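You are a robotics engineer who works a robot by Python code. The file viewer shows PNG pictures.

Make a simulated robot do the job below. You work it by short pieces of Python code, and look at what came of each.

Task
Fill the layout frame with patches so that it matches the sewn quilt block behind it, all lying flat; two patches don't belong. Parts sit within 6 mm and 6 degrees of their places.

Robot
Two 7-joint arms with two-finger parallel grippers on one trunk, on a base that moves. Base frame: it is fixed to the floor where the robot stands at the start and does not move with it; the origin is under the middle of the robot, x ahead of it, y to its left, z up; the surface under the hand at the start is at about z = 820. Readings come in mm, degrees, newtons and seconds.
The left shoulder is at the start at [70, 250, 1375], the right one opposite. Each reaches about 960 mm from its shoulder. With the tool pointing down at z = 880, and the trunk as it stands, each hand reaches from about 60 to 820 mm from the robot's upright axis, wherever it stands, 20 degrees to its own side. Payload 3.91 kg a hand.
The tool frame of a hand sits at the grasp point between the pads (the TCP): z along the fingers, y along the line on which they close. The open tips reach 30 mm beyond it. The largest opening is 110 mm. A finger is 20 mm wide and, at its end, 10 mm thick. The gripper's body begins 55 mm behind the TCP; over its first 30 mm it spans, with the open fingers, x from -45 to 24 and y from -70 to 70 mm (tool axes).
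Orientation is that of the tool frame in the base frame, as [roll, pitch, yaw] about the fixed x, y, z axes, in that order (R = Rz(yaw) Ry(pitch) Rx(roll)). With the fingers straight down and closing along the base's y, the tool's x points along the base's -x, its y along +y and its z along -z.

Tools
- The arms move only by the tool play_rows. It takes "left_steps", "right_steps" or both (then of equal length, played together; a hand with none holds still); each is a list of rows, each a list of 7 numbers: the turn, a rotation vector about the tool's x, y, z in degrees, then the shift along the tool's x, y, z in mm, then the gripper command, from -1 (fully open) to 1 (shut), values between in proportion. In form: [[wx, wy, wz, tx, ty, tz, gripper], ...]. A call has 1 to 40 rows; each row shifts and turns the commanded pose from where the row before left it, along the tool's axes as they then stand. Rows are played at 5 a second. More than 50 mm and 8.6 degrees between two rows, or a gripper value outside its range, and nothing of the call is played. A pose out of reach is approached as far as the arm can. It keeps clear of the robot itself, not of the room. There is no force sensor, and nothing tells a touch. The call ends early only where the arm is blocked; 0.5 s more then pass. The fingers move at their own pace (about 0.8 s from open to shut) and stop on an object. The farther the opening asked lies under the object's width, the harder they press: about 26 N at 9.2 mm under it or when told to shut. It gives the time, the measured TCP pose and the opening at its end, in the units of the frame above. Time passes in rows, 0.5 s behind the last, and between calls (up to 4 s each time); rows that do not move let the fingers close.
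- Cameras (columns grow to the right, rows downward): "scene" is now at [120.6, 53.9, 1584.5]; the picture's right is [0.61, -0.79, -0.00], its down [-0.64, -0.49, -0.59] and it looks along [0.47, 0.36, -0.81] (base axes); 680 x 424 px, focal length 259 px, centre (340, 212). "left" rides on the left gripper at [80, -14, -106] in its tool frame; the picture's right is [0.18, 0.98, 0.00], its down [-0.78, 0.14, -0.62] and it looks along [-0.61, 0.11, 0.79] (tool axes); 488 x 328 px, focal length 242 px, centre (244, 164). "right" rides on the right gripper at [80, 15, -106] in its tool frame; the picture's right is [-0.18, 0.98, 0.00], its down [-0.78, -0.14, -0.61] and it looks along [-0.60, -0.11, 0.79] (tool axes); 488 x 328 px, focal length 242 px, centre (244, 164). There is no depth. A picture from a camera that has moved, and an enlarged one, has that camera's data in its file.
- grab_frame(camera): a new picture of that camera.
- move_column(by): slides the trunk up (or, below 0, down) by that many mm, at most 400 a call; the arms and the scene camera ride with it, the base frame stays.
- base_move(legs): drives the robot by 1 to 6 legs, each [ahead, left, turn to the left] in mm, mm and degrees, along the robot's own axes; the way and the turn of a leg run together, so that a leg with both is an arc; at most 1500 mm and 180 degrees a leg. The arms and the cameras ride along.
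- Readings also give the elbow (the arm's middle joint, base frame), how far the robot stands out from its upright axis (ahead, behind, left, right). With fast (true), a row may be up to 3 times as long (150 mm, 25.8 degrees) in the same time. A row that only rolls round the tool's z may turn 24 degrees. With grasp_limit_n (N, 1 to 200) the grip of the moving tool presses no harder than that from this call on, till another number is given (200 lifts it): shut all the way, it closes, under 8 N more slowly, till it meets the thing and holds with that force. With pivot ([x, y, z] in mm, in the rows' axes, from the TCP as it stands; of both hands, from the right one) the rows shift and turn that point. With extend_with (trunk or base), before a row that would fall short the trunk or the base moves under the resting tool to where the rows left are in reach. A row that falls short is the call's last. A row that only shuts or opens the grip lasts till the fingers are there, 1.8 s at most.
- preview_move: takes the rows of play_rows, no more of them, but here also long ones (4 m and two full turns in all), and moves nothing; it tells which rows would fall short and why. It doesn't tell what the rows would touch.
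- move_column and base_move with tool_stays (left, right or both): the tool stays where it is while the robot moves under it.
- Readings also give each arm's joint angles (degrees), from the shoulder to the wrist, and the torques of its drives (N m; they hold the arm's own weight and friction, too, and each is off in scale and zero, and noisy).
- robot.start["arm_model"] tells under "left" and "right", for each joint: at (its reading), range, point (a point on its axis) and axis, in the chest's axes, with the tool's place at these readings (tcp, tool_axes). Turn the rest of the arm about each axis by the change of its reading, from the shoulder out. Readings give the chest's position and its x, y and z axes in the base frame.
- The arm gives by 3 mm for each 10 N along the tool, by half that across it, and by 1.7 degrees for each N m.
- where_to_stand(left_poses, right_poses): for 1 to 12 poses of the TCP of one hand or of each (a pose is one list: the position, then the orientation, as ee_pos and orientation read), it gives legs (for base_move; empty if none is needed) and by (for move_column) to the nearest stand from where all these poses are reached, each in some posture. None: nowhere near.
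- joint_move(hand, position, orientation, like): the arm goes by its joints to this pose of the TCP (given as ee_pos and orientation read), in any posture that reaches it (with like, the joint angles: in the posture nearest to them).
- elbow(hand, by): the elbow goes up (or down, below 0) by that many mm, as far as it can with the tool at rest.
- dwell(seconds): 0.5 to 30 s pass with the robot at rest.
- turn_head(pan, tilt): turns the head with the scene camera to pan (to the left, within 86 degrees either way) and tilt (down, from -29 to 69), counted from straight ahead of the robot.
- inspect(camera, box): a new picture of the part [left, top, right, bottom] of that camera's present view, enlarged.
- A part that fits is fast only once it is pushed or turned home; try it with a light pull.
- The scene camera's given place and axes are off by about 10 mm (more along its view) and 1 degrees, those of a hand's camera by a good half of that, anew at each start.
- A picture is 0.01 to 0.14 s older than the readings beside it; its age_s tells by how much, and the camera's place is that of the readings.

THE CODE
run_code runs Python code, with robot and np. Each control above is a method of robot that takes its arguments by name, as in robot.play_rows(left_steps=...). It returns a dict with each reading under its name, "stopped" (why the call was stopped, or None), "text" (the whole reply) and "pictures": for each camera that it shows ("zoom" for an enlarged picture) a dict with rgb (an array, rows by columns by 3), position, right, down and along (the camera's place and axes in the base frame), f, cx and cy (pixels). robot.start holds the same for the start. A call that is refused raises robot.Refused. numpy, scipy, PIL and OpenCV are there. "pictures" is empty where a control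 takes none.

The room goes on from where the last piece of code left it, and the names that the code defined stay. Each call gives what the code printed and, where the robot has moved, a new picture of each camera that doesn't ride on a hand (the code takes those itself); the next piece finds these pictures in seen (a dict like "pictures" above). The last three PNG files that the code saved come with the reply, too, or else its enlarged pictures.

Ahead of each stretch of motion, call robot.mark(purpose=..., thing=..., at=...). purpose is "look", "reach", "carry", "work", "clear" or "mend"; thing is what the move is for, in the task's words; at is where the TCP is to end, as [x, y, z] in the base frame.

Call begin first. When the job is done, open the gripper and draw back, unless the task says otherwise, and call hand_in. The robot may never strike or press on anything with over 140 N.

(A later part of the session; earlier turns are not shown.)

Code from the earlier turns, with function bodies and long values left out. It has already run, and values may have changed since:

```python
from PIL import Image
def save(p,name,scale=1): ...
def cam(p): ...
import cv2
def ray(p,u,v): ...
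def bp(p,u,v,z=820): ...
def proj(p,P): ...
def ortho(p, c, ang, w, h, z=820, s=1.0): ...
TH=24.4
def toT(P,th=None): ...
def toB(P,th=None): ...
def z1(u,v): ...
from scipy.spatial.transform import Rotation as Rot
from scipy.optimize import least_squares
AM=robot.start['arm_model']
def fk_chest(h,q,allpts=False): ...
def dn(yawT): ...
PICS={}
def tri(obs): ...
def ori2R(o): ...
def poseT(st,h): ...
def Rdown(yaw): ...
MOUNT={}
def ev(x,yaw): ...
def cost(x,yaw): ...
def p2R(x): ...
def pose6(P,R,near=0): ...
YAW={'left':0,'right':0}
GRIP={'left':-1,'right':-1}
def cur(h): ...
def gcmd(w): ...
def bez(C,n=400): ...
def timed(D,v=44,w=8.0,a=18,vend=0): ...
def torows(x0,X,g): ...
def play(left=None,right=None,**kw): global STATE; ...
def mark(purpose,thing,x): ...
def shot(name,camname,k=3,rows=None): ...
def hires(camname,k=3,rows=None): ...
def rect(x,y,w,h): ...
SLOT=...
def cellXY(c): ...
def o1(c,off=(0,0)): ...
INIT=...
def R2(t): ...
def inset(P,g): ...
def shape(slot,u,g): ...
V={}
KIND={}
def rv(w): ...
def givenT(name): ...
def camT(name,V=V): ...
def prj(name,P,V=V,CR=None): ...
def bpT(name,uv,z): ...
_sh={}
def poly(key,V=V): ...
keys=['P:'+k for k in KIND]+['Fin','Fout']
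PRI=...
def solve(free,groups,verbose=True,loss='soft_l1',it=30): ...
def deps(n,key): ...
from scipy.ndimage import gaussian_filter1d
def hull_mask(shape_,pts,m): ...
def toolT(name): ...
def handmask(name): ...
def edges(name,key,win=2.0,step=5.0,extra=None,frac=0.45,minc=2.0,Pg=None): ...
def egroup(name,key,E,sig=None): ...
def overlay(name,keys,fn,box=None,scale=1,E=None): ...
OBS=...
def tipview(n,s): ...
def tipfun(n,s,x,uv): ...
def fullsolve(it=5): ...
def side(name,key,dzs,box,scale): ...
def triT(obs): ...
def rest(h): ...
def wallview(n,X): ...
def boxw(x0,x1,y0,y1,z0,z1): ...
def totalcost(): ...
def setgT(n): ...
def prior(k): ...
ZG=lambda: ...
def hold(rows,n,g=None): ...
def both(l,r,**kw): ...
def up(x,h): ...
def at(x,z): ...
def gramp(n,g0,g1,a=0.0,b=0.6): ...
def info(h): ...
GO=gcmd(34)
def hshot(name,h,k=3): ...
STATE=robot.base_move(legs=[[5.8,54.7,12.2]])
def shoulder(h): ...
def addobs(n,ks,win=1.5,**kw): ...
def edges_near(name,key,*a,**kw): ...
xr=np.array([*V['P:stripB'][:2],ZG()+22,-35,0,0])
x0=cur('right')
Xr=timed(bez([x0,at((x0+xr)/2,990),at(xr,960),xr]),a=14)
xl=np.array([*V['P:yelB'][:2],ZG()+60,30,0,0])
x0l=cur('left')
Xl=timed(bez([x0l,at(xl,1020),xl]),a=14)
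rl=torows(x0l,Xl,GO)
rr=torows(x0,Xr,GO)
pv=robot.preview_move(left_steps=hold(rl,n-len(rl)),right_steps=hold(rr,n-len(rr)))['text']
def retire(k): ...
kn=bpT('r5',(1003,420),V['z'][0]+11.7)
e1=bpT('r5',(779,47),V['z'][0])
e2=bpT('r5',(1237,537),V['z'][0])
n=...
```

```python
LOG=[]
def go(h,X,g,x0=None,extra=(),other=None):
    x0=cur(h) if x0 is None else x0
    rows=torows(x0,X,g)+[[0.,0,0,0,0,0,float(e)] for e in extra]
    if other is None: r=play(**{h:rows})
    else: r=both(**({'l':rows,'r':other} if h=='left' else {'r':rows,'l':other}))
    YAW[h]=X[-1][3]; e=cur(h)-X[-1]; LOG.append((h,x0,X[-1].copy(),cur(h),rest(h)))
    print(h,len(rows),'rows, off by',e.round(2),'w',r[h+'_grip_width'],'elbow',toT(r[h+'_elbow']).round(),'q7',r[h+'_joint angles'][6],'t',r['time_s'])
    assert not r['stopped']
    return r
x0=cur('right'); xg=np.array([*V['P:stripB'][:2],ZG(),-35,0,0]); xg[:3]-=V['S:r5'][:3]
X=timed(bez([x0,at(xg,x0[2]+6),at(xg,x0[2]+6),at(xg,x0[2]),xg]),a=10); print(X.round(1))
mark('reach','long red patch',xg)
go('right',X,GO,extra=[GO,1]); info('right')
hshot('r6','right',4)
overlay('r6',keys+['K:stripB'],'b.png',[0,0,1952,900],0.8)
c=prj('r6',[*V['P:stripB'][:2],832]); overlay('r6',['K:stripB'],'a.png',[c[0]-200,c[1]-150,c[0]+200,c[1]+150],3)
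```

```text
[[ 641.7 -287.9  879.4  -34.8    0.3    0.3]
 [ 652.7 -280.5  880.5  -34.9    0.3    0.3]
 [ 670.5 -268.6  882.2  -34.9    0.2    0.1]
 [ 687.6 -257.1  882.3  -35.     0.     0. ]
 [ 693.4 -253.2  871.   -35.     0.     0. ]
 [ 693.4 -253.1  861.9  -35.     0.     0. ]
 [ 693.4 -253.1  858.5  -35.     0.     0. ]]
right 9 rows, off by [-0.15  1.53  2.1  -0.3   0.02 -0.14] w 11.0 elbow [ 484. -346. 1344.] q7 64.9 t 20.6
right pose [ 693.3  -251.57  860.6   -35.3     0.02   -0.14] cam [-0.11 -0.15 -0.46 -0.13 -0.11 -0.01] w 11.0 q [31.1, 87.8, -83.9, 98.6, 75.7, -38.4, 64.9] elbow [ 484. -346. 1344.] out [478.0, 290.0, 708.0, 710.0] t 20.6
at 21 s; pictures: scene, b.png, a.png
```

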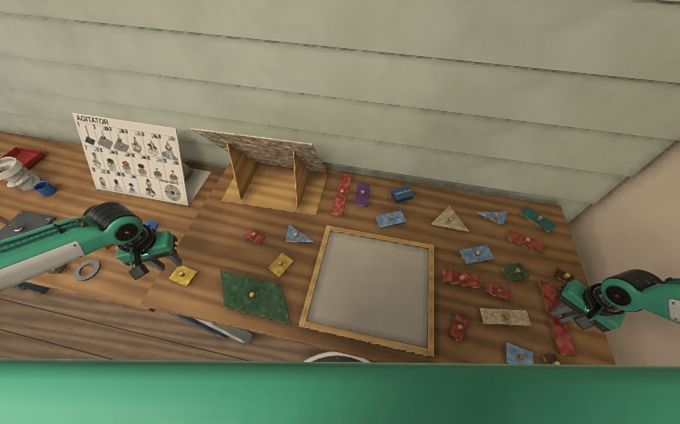

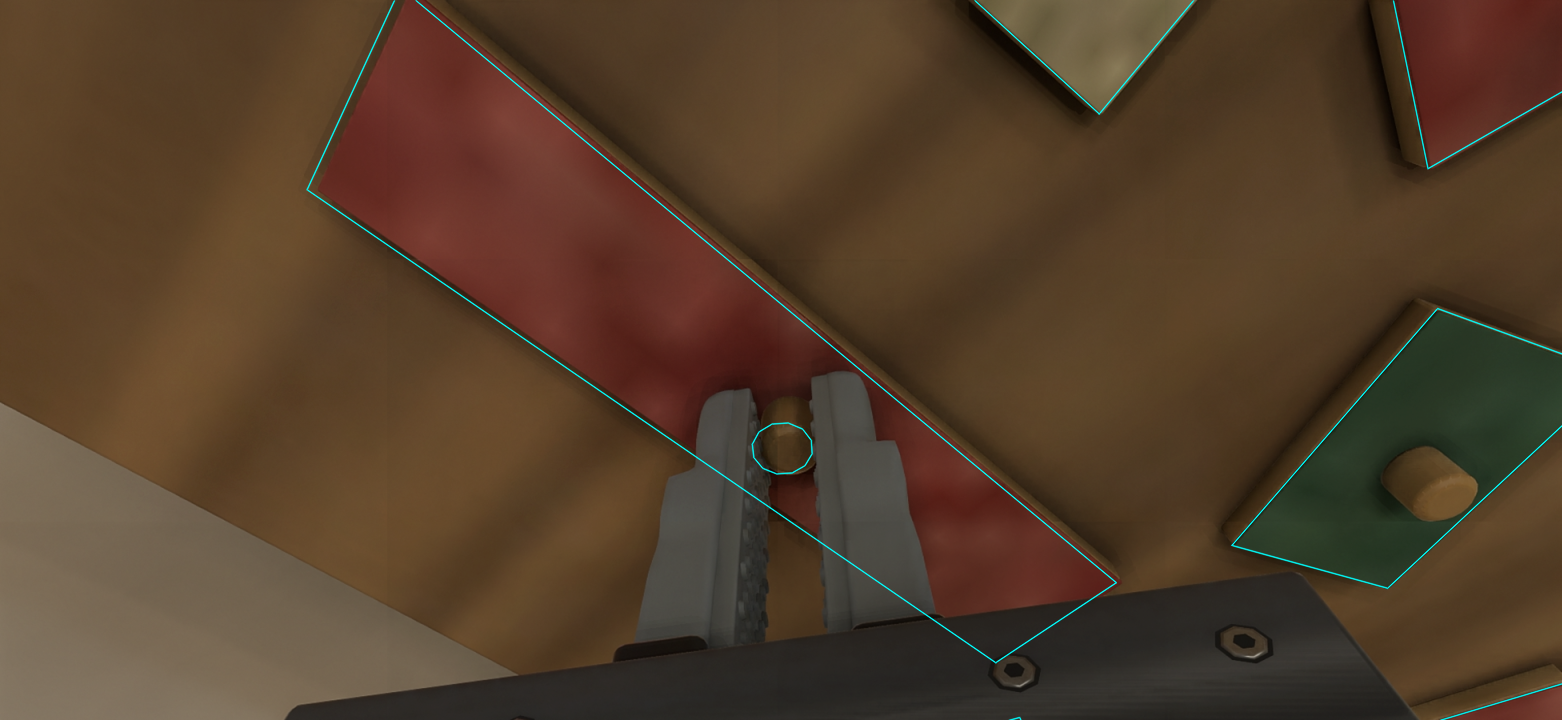

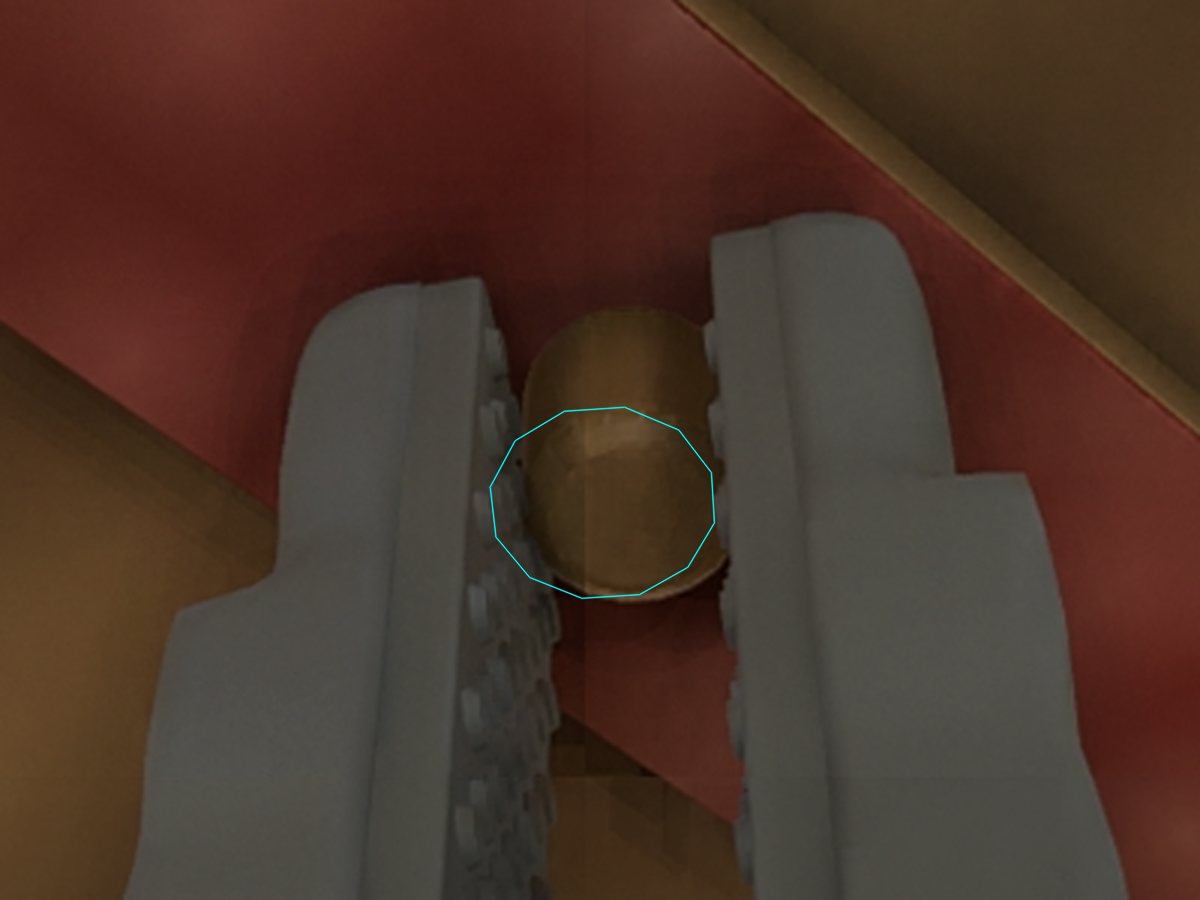

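```python
_poly0=poly
def poly(key,V=V):
    if key.startswith('W:'):
        k=key[2:]; x=V[key]; kk=(KIND[k],*V['ug'])
        if kk not in _sh: _sh[kk]=shape(KIND[k],*V['ug'])
        S_=_sh[kk]; return np.c_[S_,np.zeros(len(S_))]@(rv([x[4],x[5],0])@rv([0,0,x[3]])).T+x[:3]
    return _poly0(key,V)
def W2T(x): return np.array(x[:3]),rv([x[4],x[5],0])@rv([0,0,x[3]])
def T2W(P,R,near=0):
    x=pose6(P,R@np.diag([-1.,1,-1]),near); return x
_deps0=deps
def deps(n,key): return ['S:'+n,key] if key.startswith('W:') else _deps0(n,key)
ONTABLE=[k for k in INIT]; PLACED={}; HELD={}
def toolpose(n):
    """true tool pose by the picture"""
    h=PICS[n]['cam']; C,R=camT(n); t,Rc=MOUNT[h]; m=V['M:'+h]; Rt=R@(Rc@rv(m[3:])).T
    return C-Rt@(t+Rc@m[:3]),Rt
def handmask(name):
    p=PICS[name]
    if 'mask' in p: return p['mask']
    H,W=p['rgb'].shape[:2]; m=np.zeros((H,W),np.uint8); k=p['k']
    if p['cam']=='scene':
        for pg in p.get('occ',[]): cv2.fillPoly(m,[np.round(np.array(pg)*k).astype(np.int32)],1)
    else:
        h=p['cam']; w=p['state'][h+'_grip_width']/2; P,R=toolpose(name)
        for s in(-1,1):
            for (za,zb,th) in((31,-3,12),(4,-60,18)):
                pts=np.array([[x,s*y,zz] for x in(-11.5,11.5) for y in(w-1.5,w+th) for zz in(za,zb)])
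                hull_mask(None,prj(name,P+pts@R.T),m)
        body=[(0,900),(130,660),(255,495),(290,490),(1330,622),(1464,780),(1464,984),(0,984)] if h=='left' else [(0,984),(180,770),(250,645),(1225,522),(1335,660),(1464,900),(1464,984)]
        cv2.fillPoly(m,[np.round(np.array(body)*k/3).astype(np.int32)],1)
    p['mask']=m; return m
def occl(n,held=None):
    p=PICS[n]; m=np.zeros(p['rgb'].shape[:2],np.uint8); C,R=camT(n)
    for key in ['K:'+k for k in ONTABLE if k!=held]+['k:'+k for k in PLACED if k!=held]:
        Pg=poly(key); Pg=np.vstack([Pg+[0,0,1],Pg-[0,0,12]])
        if ((Pg-C)@R)[:,2].min()>30: hull_mask(None,prj(n,Pg),m)
    if held:
        Pg=poly('W:'+held); D=[]
        for i in range(len(Pg)): D+=list(np.linspace(Pg[i],Pg[(i+1)%len(Pg)],12))
        D=np.array(D); D=np.vstack([D,D-[0,0,6.8]]); D=D[((D-C)@R)[:,2]>25]; hull_mask(None,prj(n,D),m)
    return m
def edges(name,key,win=2.0,step=5.0,extra=None,frac=0.45,minc=2.0,nmax=None):
    p=PICS[name]; img=p['rgb']; H,W=img.shape[:2]; CR=camT(name); m=handmask(name)
    Pg=poly(key); out=[]; knob=key[0] in'Kk'; nmax=nmax or (36 if key[0] in'FW' else 16)
    for i in range(len(Pg)):
        a,b=Pg[i],Pg[(i+1)%len(Pg)]; L=np.linalg.norm(b-a); e=(b-a)/L; nrm=np.array([-e[1],e[0],0])
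        if key=='Fin': nrm=-nrm
        mg=3.5 if len(Pg)==4 else 7
        ts=[.5] if knob else np.linspace(mg+1.5,L-mg-1.5,int(min(nmax,max(4,(L-8)//step))))/L
        for t in ts:
            c=a+(b-a)*t
            if ((c-CR[0])@CR[1])[2]<40: continue
            q0,qt,qn=prj(name,[c,c+e,c+nrm],CR=CR)
            if not(0<q0[0]<W and 0<q0[1]<H): continue
            tv=qt-q0; st=np.linalg.norm(tv); tv/=st; nv=np.array([-tv[1],tv[0]]); sn=(qn-q0)@nv
            if sn<0: nv=-nv; sn=-sn
            r=max(win*sn,2.5); sig=max(0.8,0.12*sn); ss=np.arange(-r-3*sig,r+3*sig+.01,0.5); hw=(0.6 if knob else 2.0)*st
            tt=np.linspace(-hw,hw,max(3,int(hw*1.5)))
            g=q0+ss[:,None,None]*nv+tt[None,:,None]*tv
            if g[...,0].min()<1 or g[...,1].min()<1 or g[...,0].max()>W-2 or g[...,1].max()>H-2: continue
            gi=g.astype(int)
            if m[gi[...,1],gi[...,0]].any() or (extra is not None and extra[gi[...,1],gi[...,0]].any()): continue
            g=(g-.5).astype(np.float32); pr=cv2.remap(img,g[...,0],g[...,1],cv2.INTER_LINEAR).astype(float).mean(1)
            d=gaussian_filter1d(pr,sig*2,axis=0,order=1,mode='nearest')*2
            lum=d.mean(1,keepdims=True); mag=np.sqrt(((d-lum)**2).sum(1)*2.0+lum[:,0]**2*1.5)
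            pk=np.where((np.abs(ss[1:-1])<=r)&(mag[1:-1]>=mag[:-2])&(mag[1:-1]>mag[2:]))[0]+1
            if not len(pk): continue
            mx=mag[pk].max()
            if mx*sig<minc: continue
            j=pk[mag[pk]>=frac*mx][0]
            den=mag[j-1]-2*mag[j]+mag[j+1]; s=ss[j]+0.25*(mag[j-1]-mag[j+1])/den
            out.append((i,t,*(q0+s*nv),*nv,sn))
    return np.array(out)
def egroup(name,key,E):
    i=E[:,0].astype(int); t=E[:,1:2]; uv=E[:,2:4]; nv=E[:,4:6]; s=np.sqrt(0.6**2+(0.15*E[:,6])**2)*(1.5 if PICS[name]['cam']=='scene' else 1)
    def fun(V):
        Pg=poly(key,V); c=Pg[i]*(1-t)+np.roll(Pg,-1,0)[i]*t
        return ((prj(name,c,V)-uv)*nv).sum(1)/s
    return fun,deps(name,key)
def statics(skip=None): return ['P:'+k for k in ONTABLE if k!=skip]+['Q:'+k for k in PLACED if k!=skip]+['Fin','Fout']
def fitcam(n,held=None,wins=(2.5,1.2,0.7),keep=True):
    for w in wins:
        ex=occl(n,held); Es={k:edges(n,k,w,extra=ex) for k in statics(held)}; Es={k:E for k,E in Es.items() if len(E)>=3}
        if not Es: return {},None
        sd=solve(['S:'+n],[egroup(n,k,E) for k,E in Es.items()],verbose=False,it=8)
    if keep:
        for k,E in Es.items(): OBS[n,k]=E
    return Es,sd['S:'+n]
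def fitW(n,k,sig,wins=(2.5,1.2,0.7)):
    key='W:'+k; PRI[key]=(V[key].copy(),sig)
    for w in wins:
        E=edges(n,key,w,step=4); sd=solve([key],[egroup(n,key,E)],verbose=False,it=8)
    r=egroup(n,key,E)[0](V)
    return E,sd[key],np.median(np.abs(r)),(np.abs(r)<2).mean()
def inhand(n,k):
    Pt,Rt=toolpose(n); P,R=W2T(V['W:'+k]); return Rt.T@(P-Pt),Rt.T@R
def aftergrasp(n,k):
    h=PICS[n]['cam']; x=V['P:'+k]; V['W:'+k]=np.array([x[0],x[1],V['z'][0],x[2],0,0])
    Es,sd=fitcam(n,k); Pt,Rt=toolpose(n); w=V['W:'+k]
    w[:3]-=Rt[:,1]*((w[:3]-Pt)@Rt[:,1])
    E,sdw,med,inl=fitW(n,k,[1.5,1.5,.25 if Es else 1,2,.2,.2]); t,R=inhand(n,k); HELD[h]=(k,t,R); ONTABLE.remove(k)
    print('grasp',k,'S',V['S:'+n].round(2),'n',sum(map(len,Es.values())),'W',V['W:'+k].round(2),'fit',len(E),round(med,2),round(inl,2),'in hand',t.round(2))
    return Es,E
def toolfor(h,w):
    k,t,R=HELD[h]; P,Rw=W2T(w); Rt=Rw@R.T
    return pose6(P-Rt@t,Rt,near=YAW[h]+((w[3]-V['W:'+k][3])))
def F2T(p): return V['F'][:2]+R2(V['F'][2])@np.asarray(p)
def nominal(slot): return np.array([*F2T(cellXY(SLOT[slot]).mean(0)*V['ug'][0]),V['F'][2]])
def outline(k,x): return shape(KIND[k],*V['ug'])@R2(x[2]).T+x[:2]
def gaps(k,x,maxd=12):
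    """free distance in front of each edge of patch k at pose x (min along the edge), and at its two ends"""
    Pg=outline(k,x); obs=[outline(j,V['Q:'+j]) for j in PLACED if j!=k]
    Fi=poly('Fin')[:,:2][::-1]; segs=[(O[i],O[(i+1)%len(O)]) for O in obs+[Fi] for i in range(len(O))]
    out=[]
    for i in range(len(Pg)):
        a,b=Pg[i],Pg[(i+1)%len(Pg)]; L=np.linalg.norm(b-a); e=(b-a)/L; nr=np.array([-e[1],e[0]]); best=maxd
        for c,d in segs:
            e2=(d-c)/np.linalg.norm(d-c)
            if e2@e>-0.98: continue
            s0,s1=(d-a)@e,(c-a)@e; lo,hi=max(s0,0),min(s1,L)
            if hi-lo<6: continue
            for s in(lo,hi):
                dist=((d+(c-d)*(s-s0)/(s1-s0))-a)@nr
                if dist>-8: best=min(best,dist)
        out.append(best)
    return np.array(out)
def normals(k,x):
    Pg=outline(k,x); e=np.roll(Pg,-1,0)-Pg; e/=np.linalg.norm(e,axis=1)[:,None]; return np.stack([-e[:,1],e[:,0]],1)
def plan_slot(k,slot,pack=(),centre=(),g0=0.15,want=2.5,dth=0):
    """edges of a rectangle: 0 far, 1 right, 2 near, 3 left"""
    x=nominal(slot); x[2]+=dth; N=normals(k,x)
    for _ in range(4):
        g=gaps(k,x); A=[N[i] for i in pack]+[N[i]-N[j] for i,j in centre]; b=[g[i]-g0 for i in pack]+[g[i]-g[j] for i,j in centre]
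        x[:2]+=np.linalg.lstsq(np.array(A),np.array(b),rcond=None)[0]
    g=gaps(k,x); D=np.stack(np.meshgrid(*[np.arange(-7,7.01,.05)]*2),-1).reshape(-1,2)
    c=g-D@N.T; sc=np.minimum(c,want); sc=sc.min(1)*2-((want-sc)**2).sum(1)*0.5-0.02*(D**2).sum(1)
    xi=x.copy(); xi[:2]+=D[sc.argmax()]
    return x,xi
Es,E=aftergrasp('r6','stripB')
xf,xi=plan_slot('stripB','bot',pack=(1,2)); print(nominal('bot'),xf,xi,gaps('stripB',xf),gaps('stripB',xi))
ZQ=lambda: V['z'][0]+V['mat'][0]
xh=toolfor('right',[xi[0],xi[1],ZQ()+15,xi[2],0,0]); print(xh.round(2))
def arch(x0,x1,h=60,via=None,h0=None):
    zt=max(x0[2],x1[2]-10)+h
    C=[x0,at(x0,zt),at(x0,zt)]+([at(via,zt)] if via is not None else [])+[at(x1,zt),at(x1,zt),x1]
    return timed(bez(C),a=14)
X=arch(cur('right'),xh); print(X.round(1)); print(robot.preview_move(right_steps=torows(cur('right'),X,1))['text'])
```

```text
grasp stripB S [-0.08 -0.16  0.16 -0.09  0.06  0.16] n 46 W [ 694.65 -253.08  825.94  -86.58    0.12   -0.1 ] fit 56 0.28 1.0 in hand [-1.85 -0.27 34.85]
[554.6296102 188.7201254   0.7091122] [553.79664117 187.72094055   0.7091122 ] [556.14664117 190.12094055   0.7091122 ] [12.    0.15  0.15 12.  ] [12.          2.52073253  2.52952249 12.        ]
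[554.68 188.85 879.97  52.14  -0.03  -0.19]
[[ 693.3 -251.5  868.9  -35.3    0.    -0.1]
 [ 692.  -247.4  889.9  -34.5    0.    -0.1]
 [ 683.5 -220.4  909.4  -29.1    0.    -0.1]
 [ 671.1 -181.   918.   -21.3    0.    -0.1]
 [ 658.6 -141.4  922.2  -13.4    0.    -0.2]
 [ 646.2 -101.9  924.5   -5.6    0.    -0.2]
 [ 633.7  -62.4  925.8    2.3   -0.    -0.2]
 [ 621.3  -22.8  926.3   10.1   -0.    -0.2]
 [ 608.9   16.7  926.1   18.    -0.    -0.2]
 [ 596.4   56.2  925.1   25.8   -0.    -0.2]
 [ 584.    95.8  923.1   33.7   -0.    -0.2]
 [ 571.8  134.3  919.4   41.3   -0.    -0.2]
 [ 562.   165.5  912.9   47.5   -0.    -0.2]
 [ 555.8  185.2  900.3   51.4   -0.    -0.2]
 [ 554.7  188.8  885.8   52.1   -0.    -0.2]
 [ 554.7  188.8  880.    52.1   -0.    -0.2]]
every row is in reach
at 21 s; pictures: scene
```

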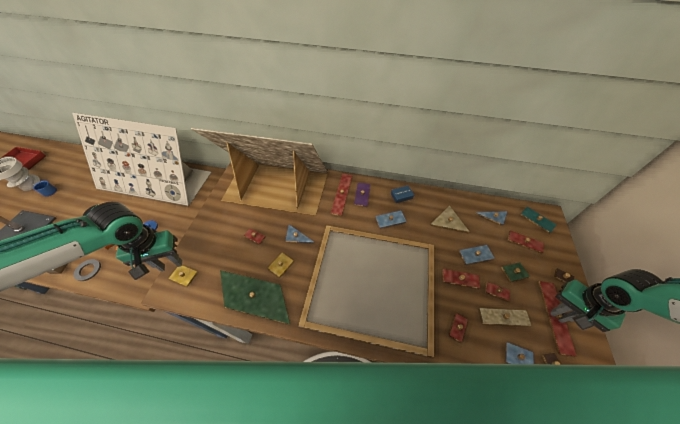

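```python
CNT={'n':10}
def snap(h,k=4):
    CNT['n']+=1; return hshot('%s%d'%(h[0],CNT['n']),h,k)
def look_held(h,sig=(.6,.6,.25,.6,.2,.2),fn=None,update=True):
    k,t,R=HELD[h]; n=snap(h)
    def place_W():
        Pt,Rt=toolpose(n); V['W:'+k]=T2W(Pt+Rt@t,Rt@R,near=0)
    place_W(); Es,sd=fitcam(n,k); place_W(); w0=V['W:'+k].copy()
    E,sdw,med,inl=fitW(n,k,sig); t2,R2_=inhand(n,k)
    if update: HELD[h]=(k,t2,R2_)
    w=V['W:'+k]; x=np.array([w[0],w[1],w[3]])
    print(n,'S',V['S:'+n].round(2),'n',sum(map(len,Es.values())),'| W',w.round(2),'dz',round(w[2]-ZQ(),2),'slip',(w-w0).round(2),'fit',len(E),round(med,2),round(inl,2),'gaps',gaps(k,x).round(2))
    if fn: overlay(n,[q for q in statics(k) if q[0]!='F']+['W:'+k]+fsegs(),fn,[0,0,1952,860],0.8,list(Es.values())+[E])
    return n
def fsegs():
    out=[]
    for key in('Fin',):
        Pg=poly(key)
        for i in range(4):
            D=np.linspace(Pg[i],Pg[(i+1)%4],9); out+=[D[j:j+2] for j in range(8)]
    return out
mark('carry','long red patch',xh)
go('right',X,1); info('right')
n=look_held('right',fn='a.png')
```

```text
right 16 rows, off by [-0.38 -1.27 -1.67  0.06  0.01 -0.17] w 11.0 elbow [ 617. -173. 1130.] q7 50.0 t 24.9
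right pose [554.29 187.57 878.3   52.2   -0.03  -0.36] cam [ 1.3   0.27 -0.45 -0.02  0.04 -0.05] w 11.0 q [37.6, 42.8, -95.4, 127.2, 33.7, -83.1, 50.0] elbow [ 617. -173. 1130.] out [479.0, 290.0, 710.0, 577.0] t 24.9
r11 S [-0.62  0.8   0.45 -0.06  0.2  -0.15] n 120 | W [554.75 189.36 843.73   0.6   -0.12  -0.07] dz 13.61 slip [-0.14  0.03  0.1  -0.02 -0.07 -0.09] fit 57 0.2 1.0 gaps [12.    1.74  0.93 12.  ]
at 25 s; pictures: scene, a.png
```

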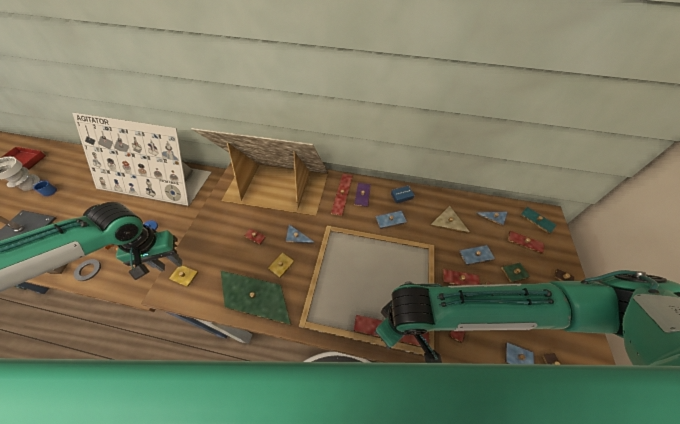

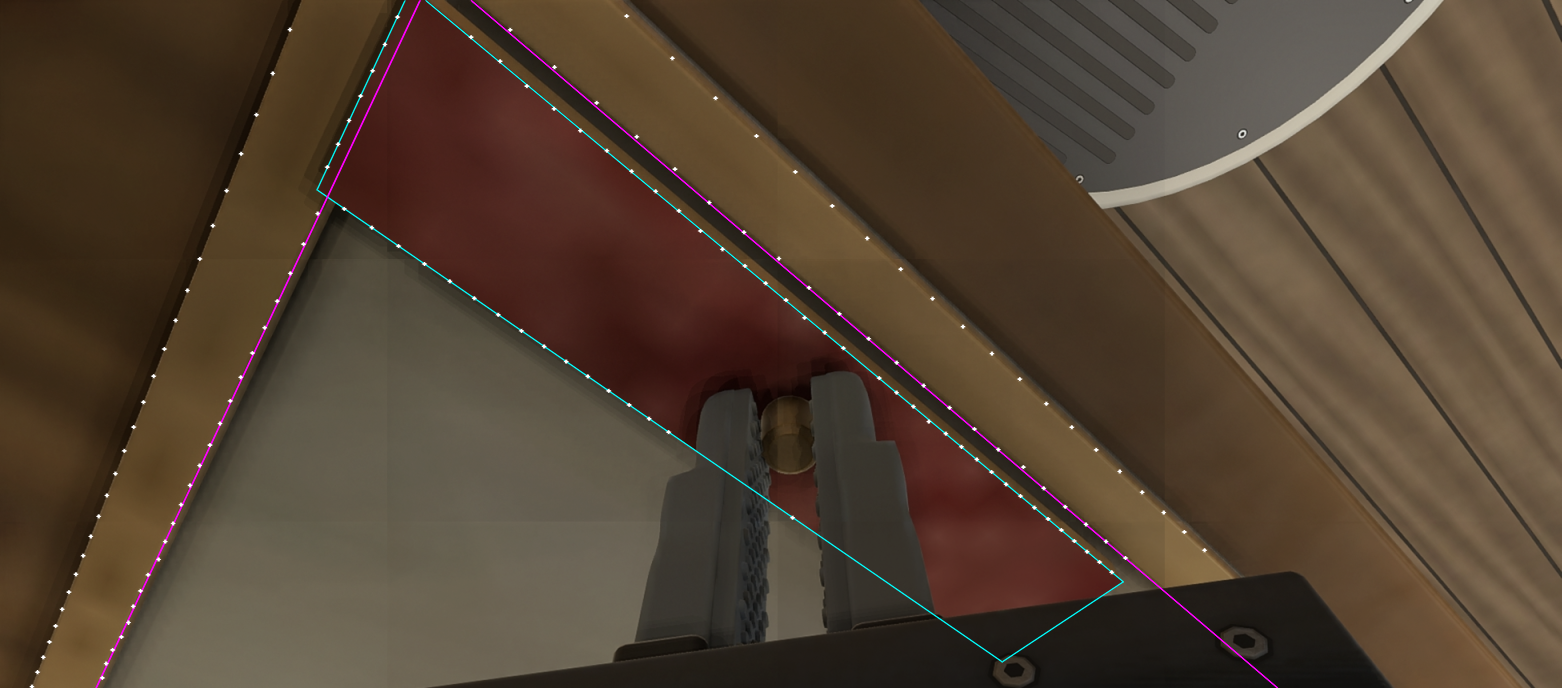

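```python
NAME={'stripA':'long red patch','stripB':'long red patch','wallA':'red wall patch','wallB':'red wall patch','door':'teal door patch','redA':'small red patch','redB':'small red patch','redC':'small red patch','yelA':'yellow window patch','yelB':'yellow window patch','lintel':'beige strip patch','gable':'beige gable patch','roof':'green roof patch','triL':'blue triangle patch','triR':'blue triangle patch','skyA':'blue sky patch','skyB':'blue sky patch','skyC':'small blue sky patch','chimA':'brown chimney patch','chimB':'brown chimney patch'}
def truepose(n): return pose6(*toolpose(n),near=YAW[PICS[n]['cam']])
def setdown(h,n,xf,xi,press=0.3):
    k=HELD[h][0]; w=V['W:'+k]; dz=w[2]-ZQ()
    def T(x,z): return toolfor(h,[x[0],x[1],ZQ()+z,x[2],0,0])
    x0=truepose(n); a=T(xi,max(dz-2,10)); X=[x0+(a-x0)*[.9,.9,1,.9,.9,.9],T(xi,7.5),T(xi,4),T(xi+(xf-xi)*.25,1.6),T(xi+(xf-xi)*.75,0.7),T(xf,0.2),T(xf,-press)]
    X=np.array(X); mark('carry',NAME[k],X[-1])
    r0=cur(h); go(h,X,1,x0=x0); print('   moved by',(cur(h)-r0).round(2),'asked',(X[-1]-x0).round(2))
setdown('right',n,xf,xi)
n=look_held('right',sig=(.8,.8,.5,1,.4,.4),fn='a.png'); print(xf)
```

```text
right 7 rows, off by [ 0.88  0.94  0.34  0.04  0.08 -0.25] w 11.0 elbow [ 612. -175. 1127.] q7 49.5 t 26.4
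   moved by [ -0.89  -0.26 -13.4    0.     0.14   0.02] asked [ -0.91  -1.71 -13.91   0.11   0.12   0.07]
r12 S [-0.78  0.5   1.46 -0.11  0.01 -0.14] n 89 | W [554.44 188.75 831.16   0.4   -0.12  -0.15] dz 1.04 slip [ 0.28 -0.03 -0.34 -0.2  -0.09  0.08] fit 56 0.13 1.0 gaps [12.    1.06  0.29 12.  ]
[553.79664117 187.72094055   0.7091122 ]
at 26 s; pictures: scene, a.png
```

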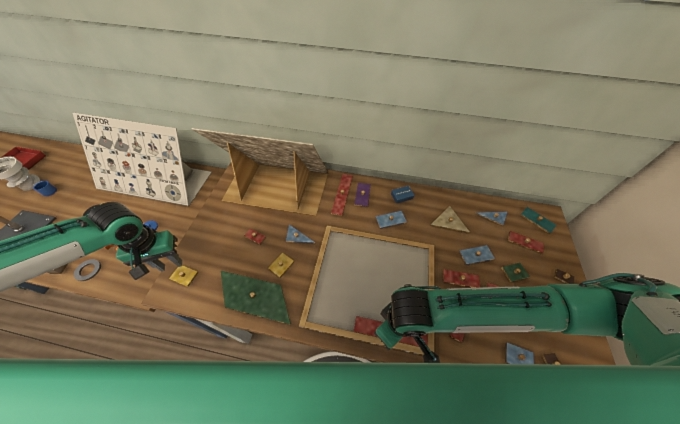

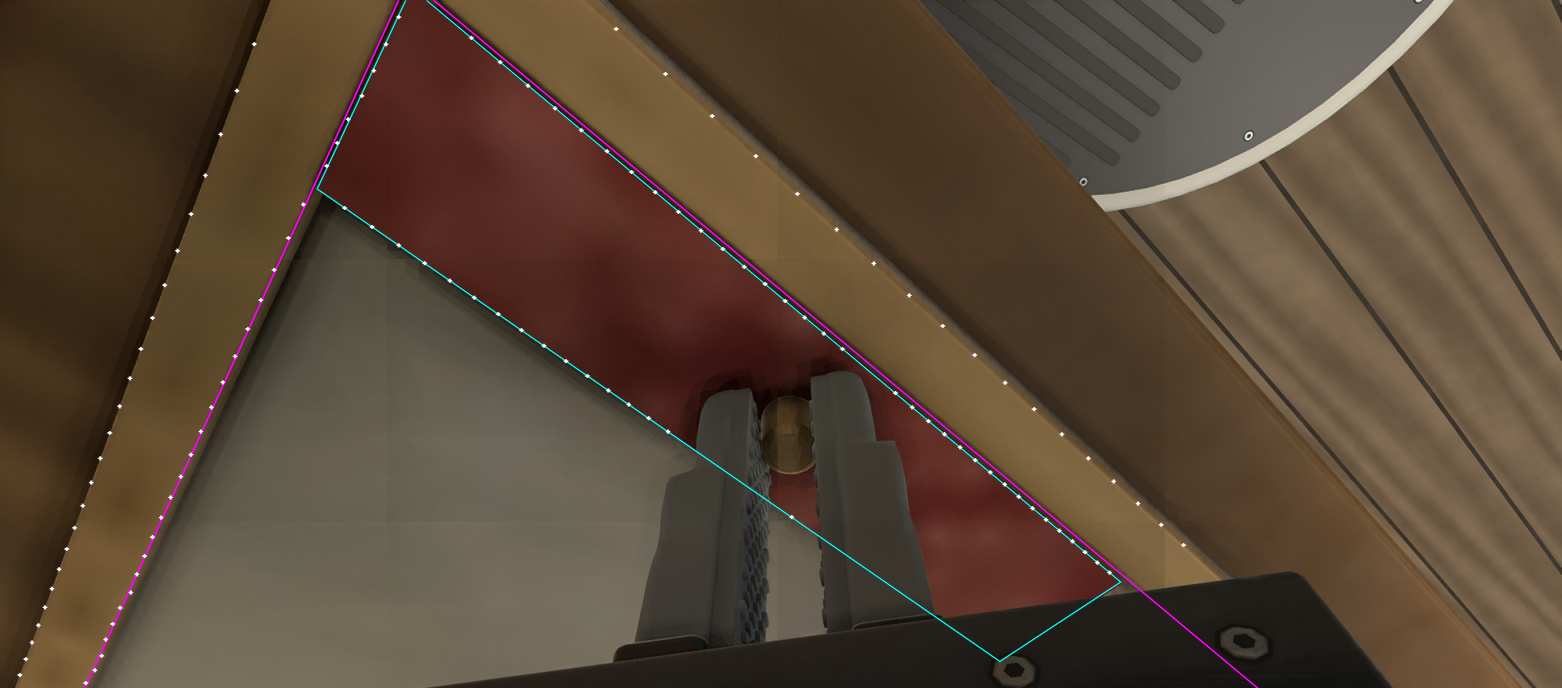

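```python
def zoomat(h,n,P,half=22,gain=1.6):
    c=prj(n,P)/PICS[n]['k']; x0=int(np.clip(c[0]-half*1.5,0,488-3*half)); y0=int(np.clip(c[1]-half,0,328-2*half))
    z=robot.inspect(camera=h,box=[x0,y0,x0+3*half,y0+2*half])['pictures']['zoom']
    return cv2.resize(z['rgb'],None,fx=1.7,fy=1.7,interpolation=cv2.INTER_CUBIC)
Pg=poly('W:stripB'); print(Pg.round(1))
ims=[zoomat('right',n,p) for p in(Pg[1],Pg[2]+[0,25,0],Pg[2]+[0,100,0],Pg[3])]
Image.fromarray(np.vstack([np.hstack(ims[:2]),np.hstack(ims[2:])])).save('a.png')
print(STATE['right_joint torques'])
```

```text
[[573.5 284.5 831. ]
 [574.8  93.3 831.4]
 [535.4  93.  831.3]
 [534.1 284.2 830.9]]
[9.61, 7.13, 7.72, 5.07, 0.56, -0.44, 0.17]
at 26 s; pictures: a.png
```

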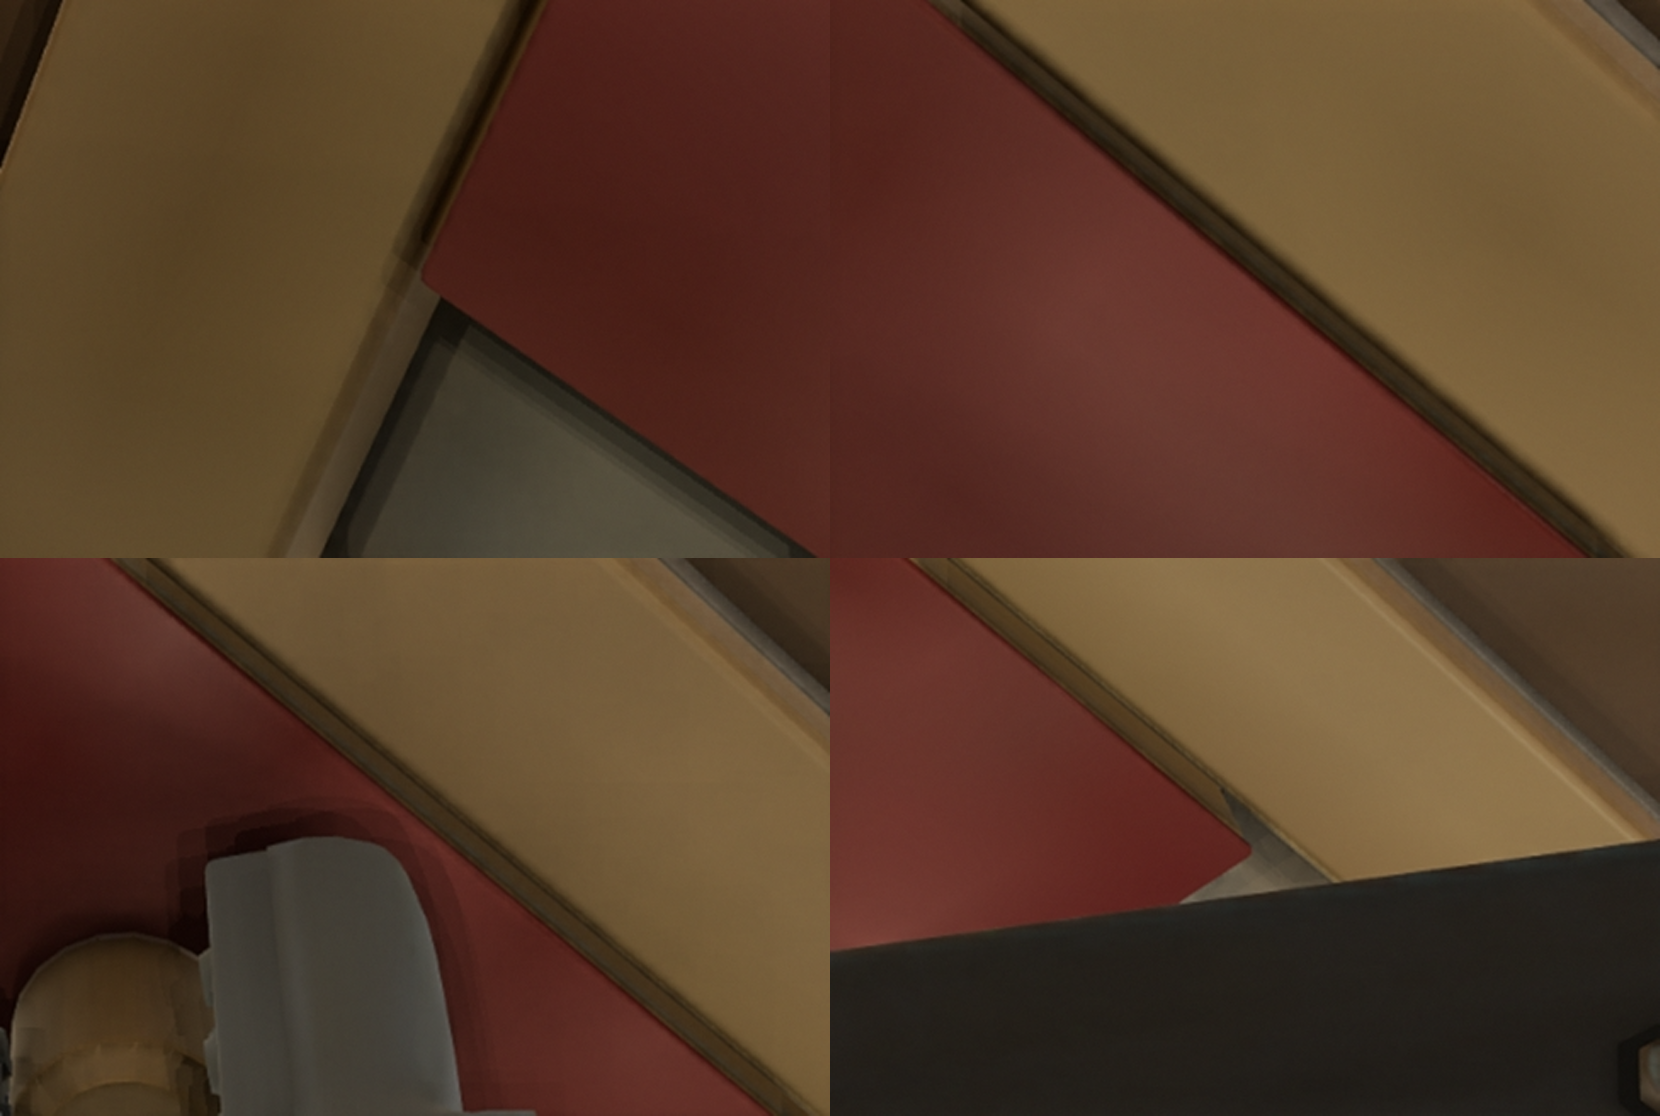

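```python
def T4(x): T=np.eye(4); T[:3,:3]=p2R(x); T[:3,3]=x[:3]; return T
def X6(T,near=0): return pose6(T[:3,3],T[:3,:3],near)
def rowsT(rows):
    T=np.eye(4)
    for r in rows: M=np.eye(4); M[:3,:3]=rv(r[:3]); M[:3,3]=r[3:6]; T=T@M
    return T
CH={}; DATA={'left':[],'right':[]}
for h,n0,n1,rws in(('left','l4','l5',rl),('right','r4','r5',rr)):
    CH[h]=T4(pose6(*poseT(PICS[n0]['state'],h)))@rowsT(rws); DATA[h].append((CH[h].copy(),T4(pose6(*poseT(PICS[n1]['state'],h))),'long'))
for (h,a,b,m_,c_),tag in zip(LOG,('grasp','long','set')):
    CH[h]=CH[h]@np.linalg.inv(T4(a))@T4(b); DATA[h].append((CH[h].copy(),T4(m_),tag))
def fitD(h,last=24,show=False):
    dat=DATA[h][-last:]; c=np.mean([d[0][:3,3] for d in dat],0)
    def mk(p): D=np.eye(4); D[:3,:3]=rv(p[3:]); D[:3,3]=c+p[:3]-D[:3,:3]@c; return D
    def res(p):
        D=mk(p); o=[]
        for A,B,_ in dat:
            A=D@A; o+=[*(B[:3,3]-A[:3,3]),*Rot.from_matrix(B[:3,:3]@A[:3,:3].T).as_rotvec(degrees=True)]
        return np.array(o).reshape(-1,6)
    s=least_squares(lambda p:(res(p)/[.7,.7,.7,.2,.2,.2]).ravel(),np.zeros(6),loss='soft_l1')
    if show:
        print(h,'D',s.x.round(2))
        for d,r_ in zip(dat,res(s.x)): print('  ',d[2],d[1][:3,3].round(),r_.round(2))
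    return mk(s.x)
def cmdpose(h): return X6(fitD(h)@CH[h],YAW[h])
def play(left=None,right=None,tag='',**kw):
    global STATE
    a={}
    if left is not None: a['left_steps']=left
    if right is not None: a['right_steps']=right
    r=robot.play_rows(**a,**kw); STATE=r
    for h,rows in(('left',left),('right',right)):
        if rows is None: continue
        GRIP[h]=rows[-1][6]; CH[h]=CH[h]@rowsT(rows)
        if np.abs(np.array(rows)[:,:6]).max()>0: DATA[h].append((CH[h].copy(),T4(cur(h)),tag))
    if r['stopped']: print('STOPPED',r['stopped'])
    return r
def go(h,X,g,x0=None,extra=(),other=None,tag='',check=True):
    x0=cmdpose(h) if x0 is None else x0
    rows=torows(x0,X,g)+[[0.,0,0,0,0,0,float(e)] for e in extra]; a={h:rows}
    if other is not None:
        o='left' if h=='right' else 'right'; n=max(len(rows),len(other)); a={h:hold(rows,n-len(rows)),o:hold(other,n-len(other))}
    if check:
        pv=robot.preview_move(**{k+'_steps':v for k,v in a.items()})['text']; assert 'every row is in reach' in pv,pv
    r=play(**a,tag=tag); YAW[h]=X[-1][3]
    print(h,len(rows),'rows, off by',(cur(h)-X[-1]).round(2),'w',r[h+'_grip_width'],'elbow',toT(r[h+'_elbow']).round(),'q7',r[h+'_joint angles'][6],'t',r['time_s'])
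    assert not r['stopped']
    return r
def egroup(name,key,E):
    i=E[:,0].astype(int); t=E[:,1:2]; uv=E[:,2:4]; nv=E[:,4:6]; s=np.sqrt(0.6**2+(0.12*E[:,6])**2)*(1.5 if PICS[name]['cam']=='scene' else 1)
    sb=0.3 if key[0]=='F' else 0.07
    def raw(V):
        Pg=poly(key,V); c=Pg[i]*(1-t)+np.roll(Pg,-1,0)[i]*t
        return ((prj(name,c,V)-uv)*nv).sum(1)/s
    r0=raw(V); A=np.eye(len(i))
    for e in set(i):
        m=np.where(i==e)[0]; m=m[np.abs(r0[m]-np.median(r0[m]))<4]
        if not len(m): continue
        u_=sb*E[m,6]/s[m]; q=u_@u_; A[np.ix_(m,m)]-=(1-1/np.sqrt(1+q))*np.outer(u_,u_)/q
    f=lambda V:A@raw(V); f.raw=raw
    return f,deps(name,key)
SPRI=np.array([.6,.6,.45,.12,.12,.12])
def refit_placed(n,ks=None,wins=(1.2,0.7),sig=(.5,.5,.5)):
    """camera pose and the poses of the placed patches in view, together"""
    ks=list(PLACED) if ks is None else ks; h=PICS[n]['cam']; held=HELD[h][0] if h in HELD else None
    old={k:V['Q:'+k].copy() for k in ks}
    for k in ks: PRI['Q:'+k]=(old[k],sig if np.ndim(sig)==1 else sig)
    for w in wins:
        ex=occl(n,held); Es={k:edges(n,k,w,extra=ex,step=4) for k in statics(held)}; Es={k:E for k,E in Es.items() if len(E)>=3}
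        solve(['S:'+n]+['Q:'+k for k in ks if 'Q:'+k in Es],[egroup(n,k,E) for k,E in Es.items()],verbose=False,it=8)
    return Es,{k:(V['Q:'+k]-old[k]).round(2).tolist() for k in ks if np.abs(V['Q:'+k]-old[k]).max()>0.15}
def release(h,slot,fn=None):
    k=HELD[h][0]; mark('clear',NAME[k],cur(h)); play(**{h:[[0.,0,0,0,0,0,gcmd(24)]]})
    w=V['W:'+k]; V['Q:'+k]=np.array([w[0],w[1],w[3]]); PLACED[k]=slot; del HELD[h]
    n=snap(h); Es,mv=refit_placed(n,wins=(1.5,0.7))
    print('released',k,n,'S',V['S:'+n].round(2),'moved',mv,'Q',V['Q:'+k].round(2),'gaps',gaps(k,V['Q:'+k]).round(2))
    if fn: overlay(n,[q for q in statics() if q[0]!='F']+fsegs(),fn,[0,0,1952,860],0.8)
    return n
fitD('right',show=True)
n=release('right','bot','a.png')
```

```text
right D [-0.89 -0.04  0.83  0.39  0.12 -0.03]
   long [ 637. -291.  879.] [ 0.19 -1.16 -0.73 -0.02  0.23  0.23]
   grasp [ 693. -252.  861.] [-0.18  0.59  1.13 -0.    0.09 -0.07]
   long [554. 188. 878.] [ 0.   -0.51 -0.31  0.01 -0.08 -0.01]
   set [553. 187. 865.] [-0.01  0.93  0.2   0.02 -0.13 -0.13]
released stripB r13 S [-1.12 -0.04  0.14  0.01 -0.04 -0.07] moved {} Q [554.49 188.62   0.38] gaps [12.    0.93  0.3  12.  ]
at 27 s; pictures: scene, a.png
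```

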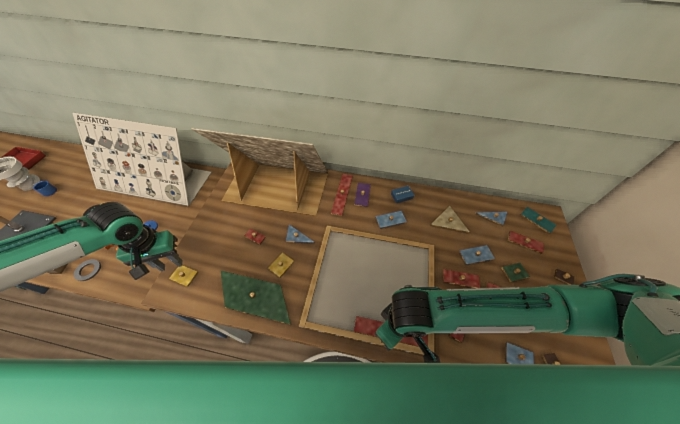

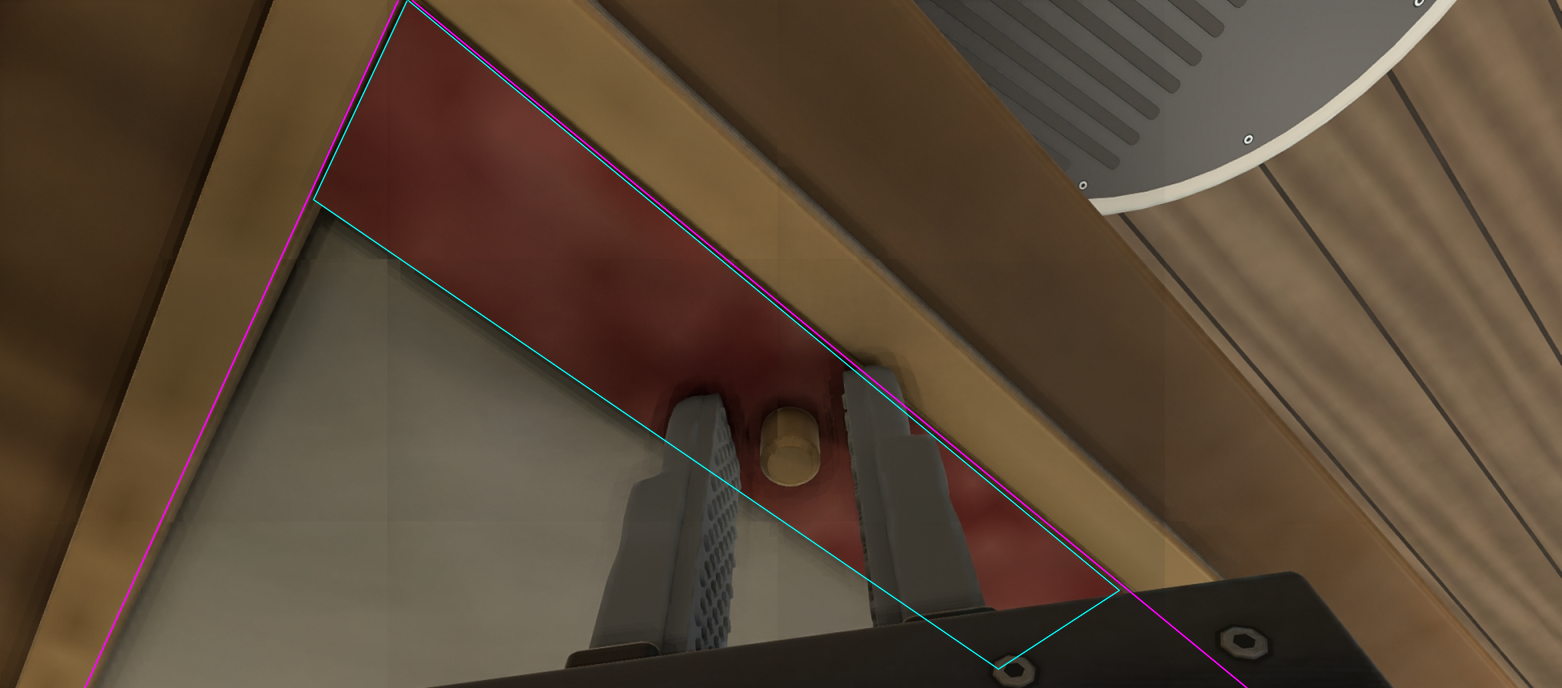

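```python
for n in('r11','r12','r13'):
    print(n,'reading',pose6(*poseT(PICS[n]['state'],'right'),50).round(2),'picture',truepose(n).round(2),PICS[n]['state']['right_joint torques'],PICS[n]['state']['right_joint angles'])
print('cmd',cmdpose('right').round(2))
Pg=poly('Q:stripB')
ims=[zoomat('right','r13',p) for p in(Pg[1],Pg[2]+[0,5,0],Pg[2]+[0,100,0],Pg[3])]
Image.fromarray(np.vstack([np.hstack(ims[:2]),np.hstack(ims[2:])])).save('a.png')
```

```text
r11 reading [554.29 187.57 878.3   52.2   -0.03  -0.36] picture [553.44 188.09 878.48  52.05  -0.09  -0.16] [11.61, 5.88, 10.56, 7.98, 0.35, -0.31, 0.14] [37.6, 42.8, -95.4, 127.2, 33.7, -83.1, 50.0]
r12 reading [553.41 187.31 864.9   52.2    0.11  -0.34] picture [552.75 187.45 866.25  52.06   0.    -0.33] [9.61, 7.13, 7.72, 5.07, 0.56, -0.44, 0.17] [36.7, 42.6, -95.7, 125.6, 32.6, -81.6, 49.5]
r13 reading [552.4  186.78 863.5   52.1    0.1   -0.2 ] picture [551.43 186.68 863.69  52.03   0.1   -0.24] [11.42, 5.45, 10.11, 6.21, 0.39, -0.43, 0.16] [36.5, 42.6, -95.8, 125.3, 32.5, -81.3, 49.4]
cmd [553.42 186.38 864.7   52.32   0.09  -0.21]
at 27 s; pictures: a.png
```

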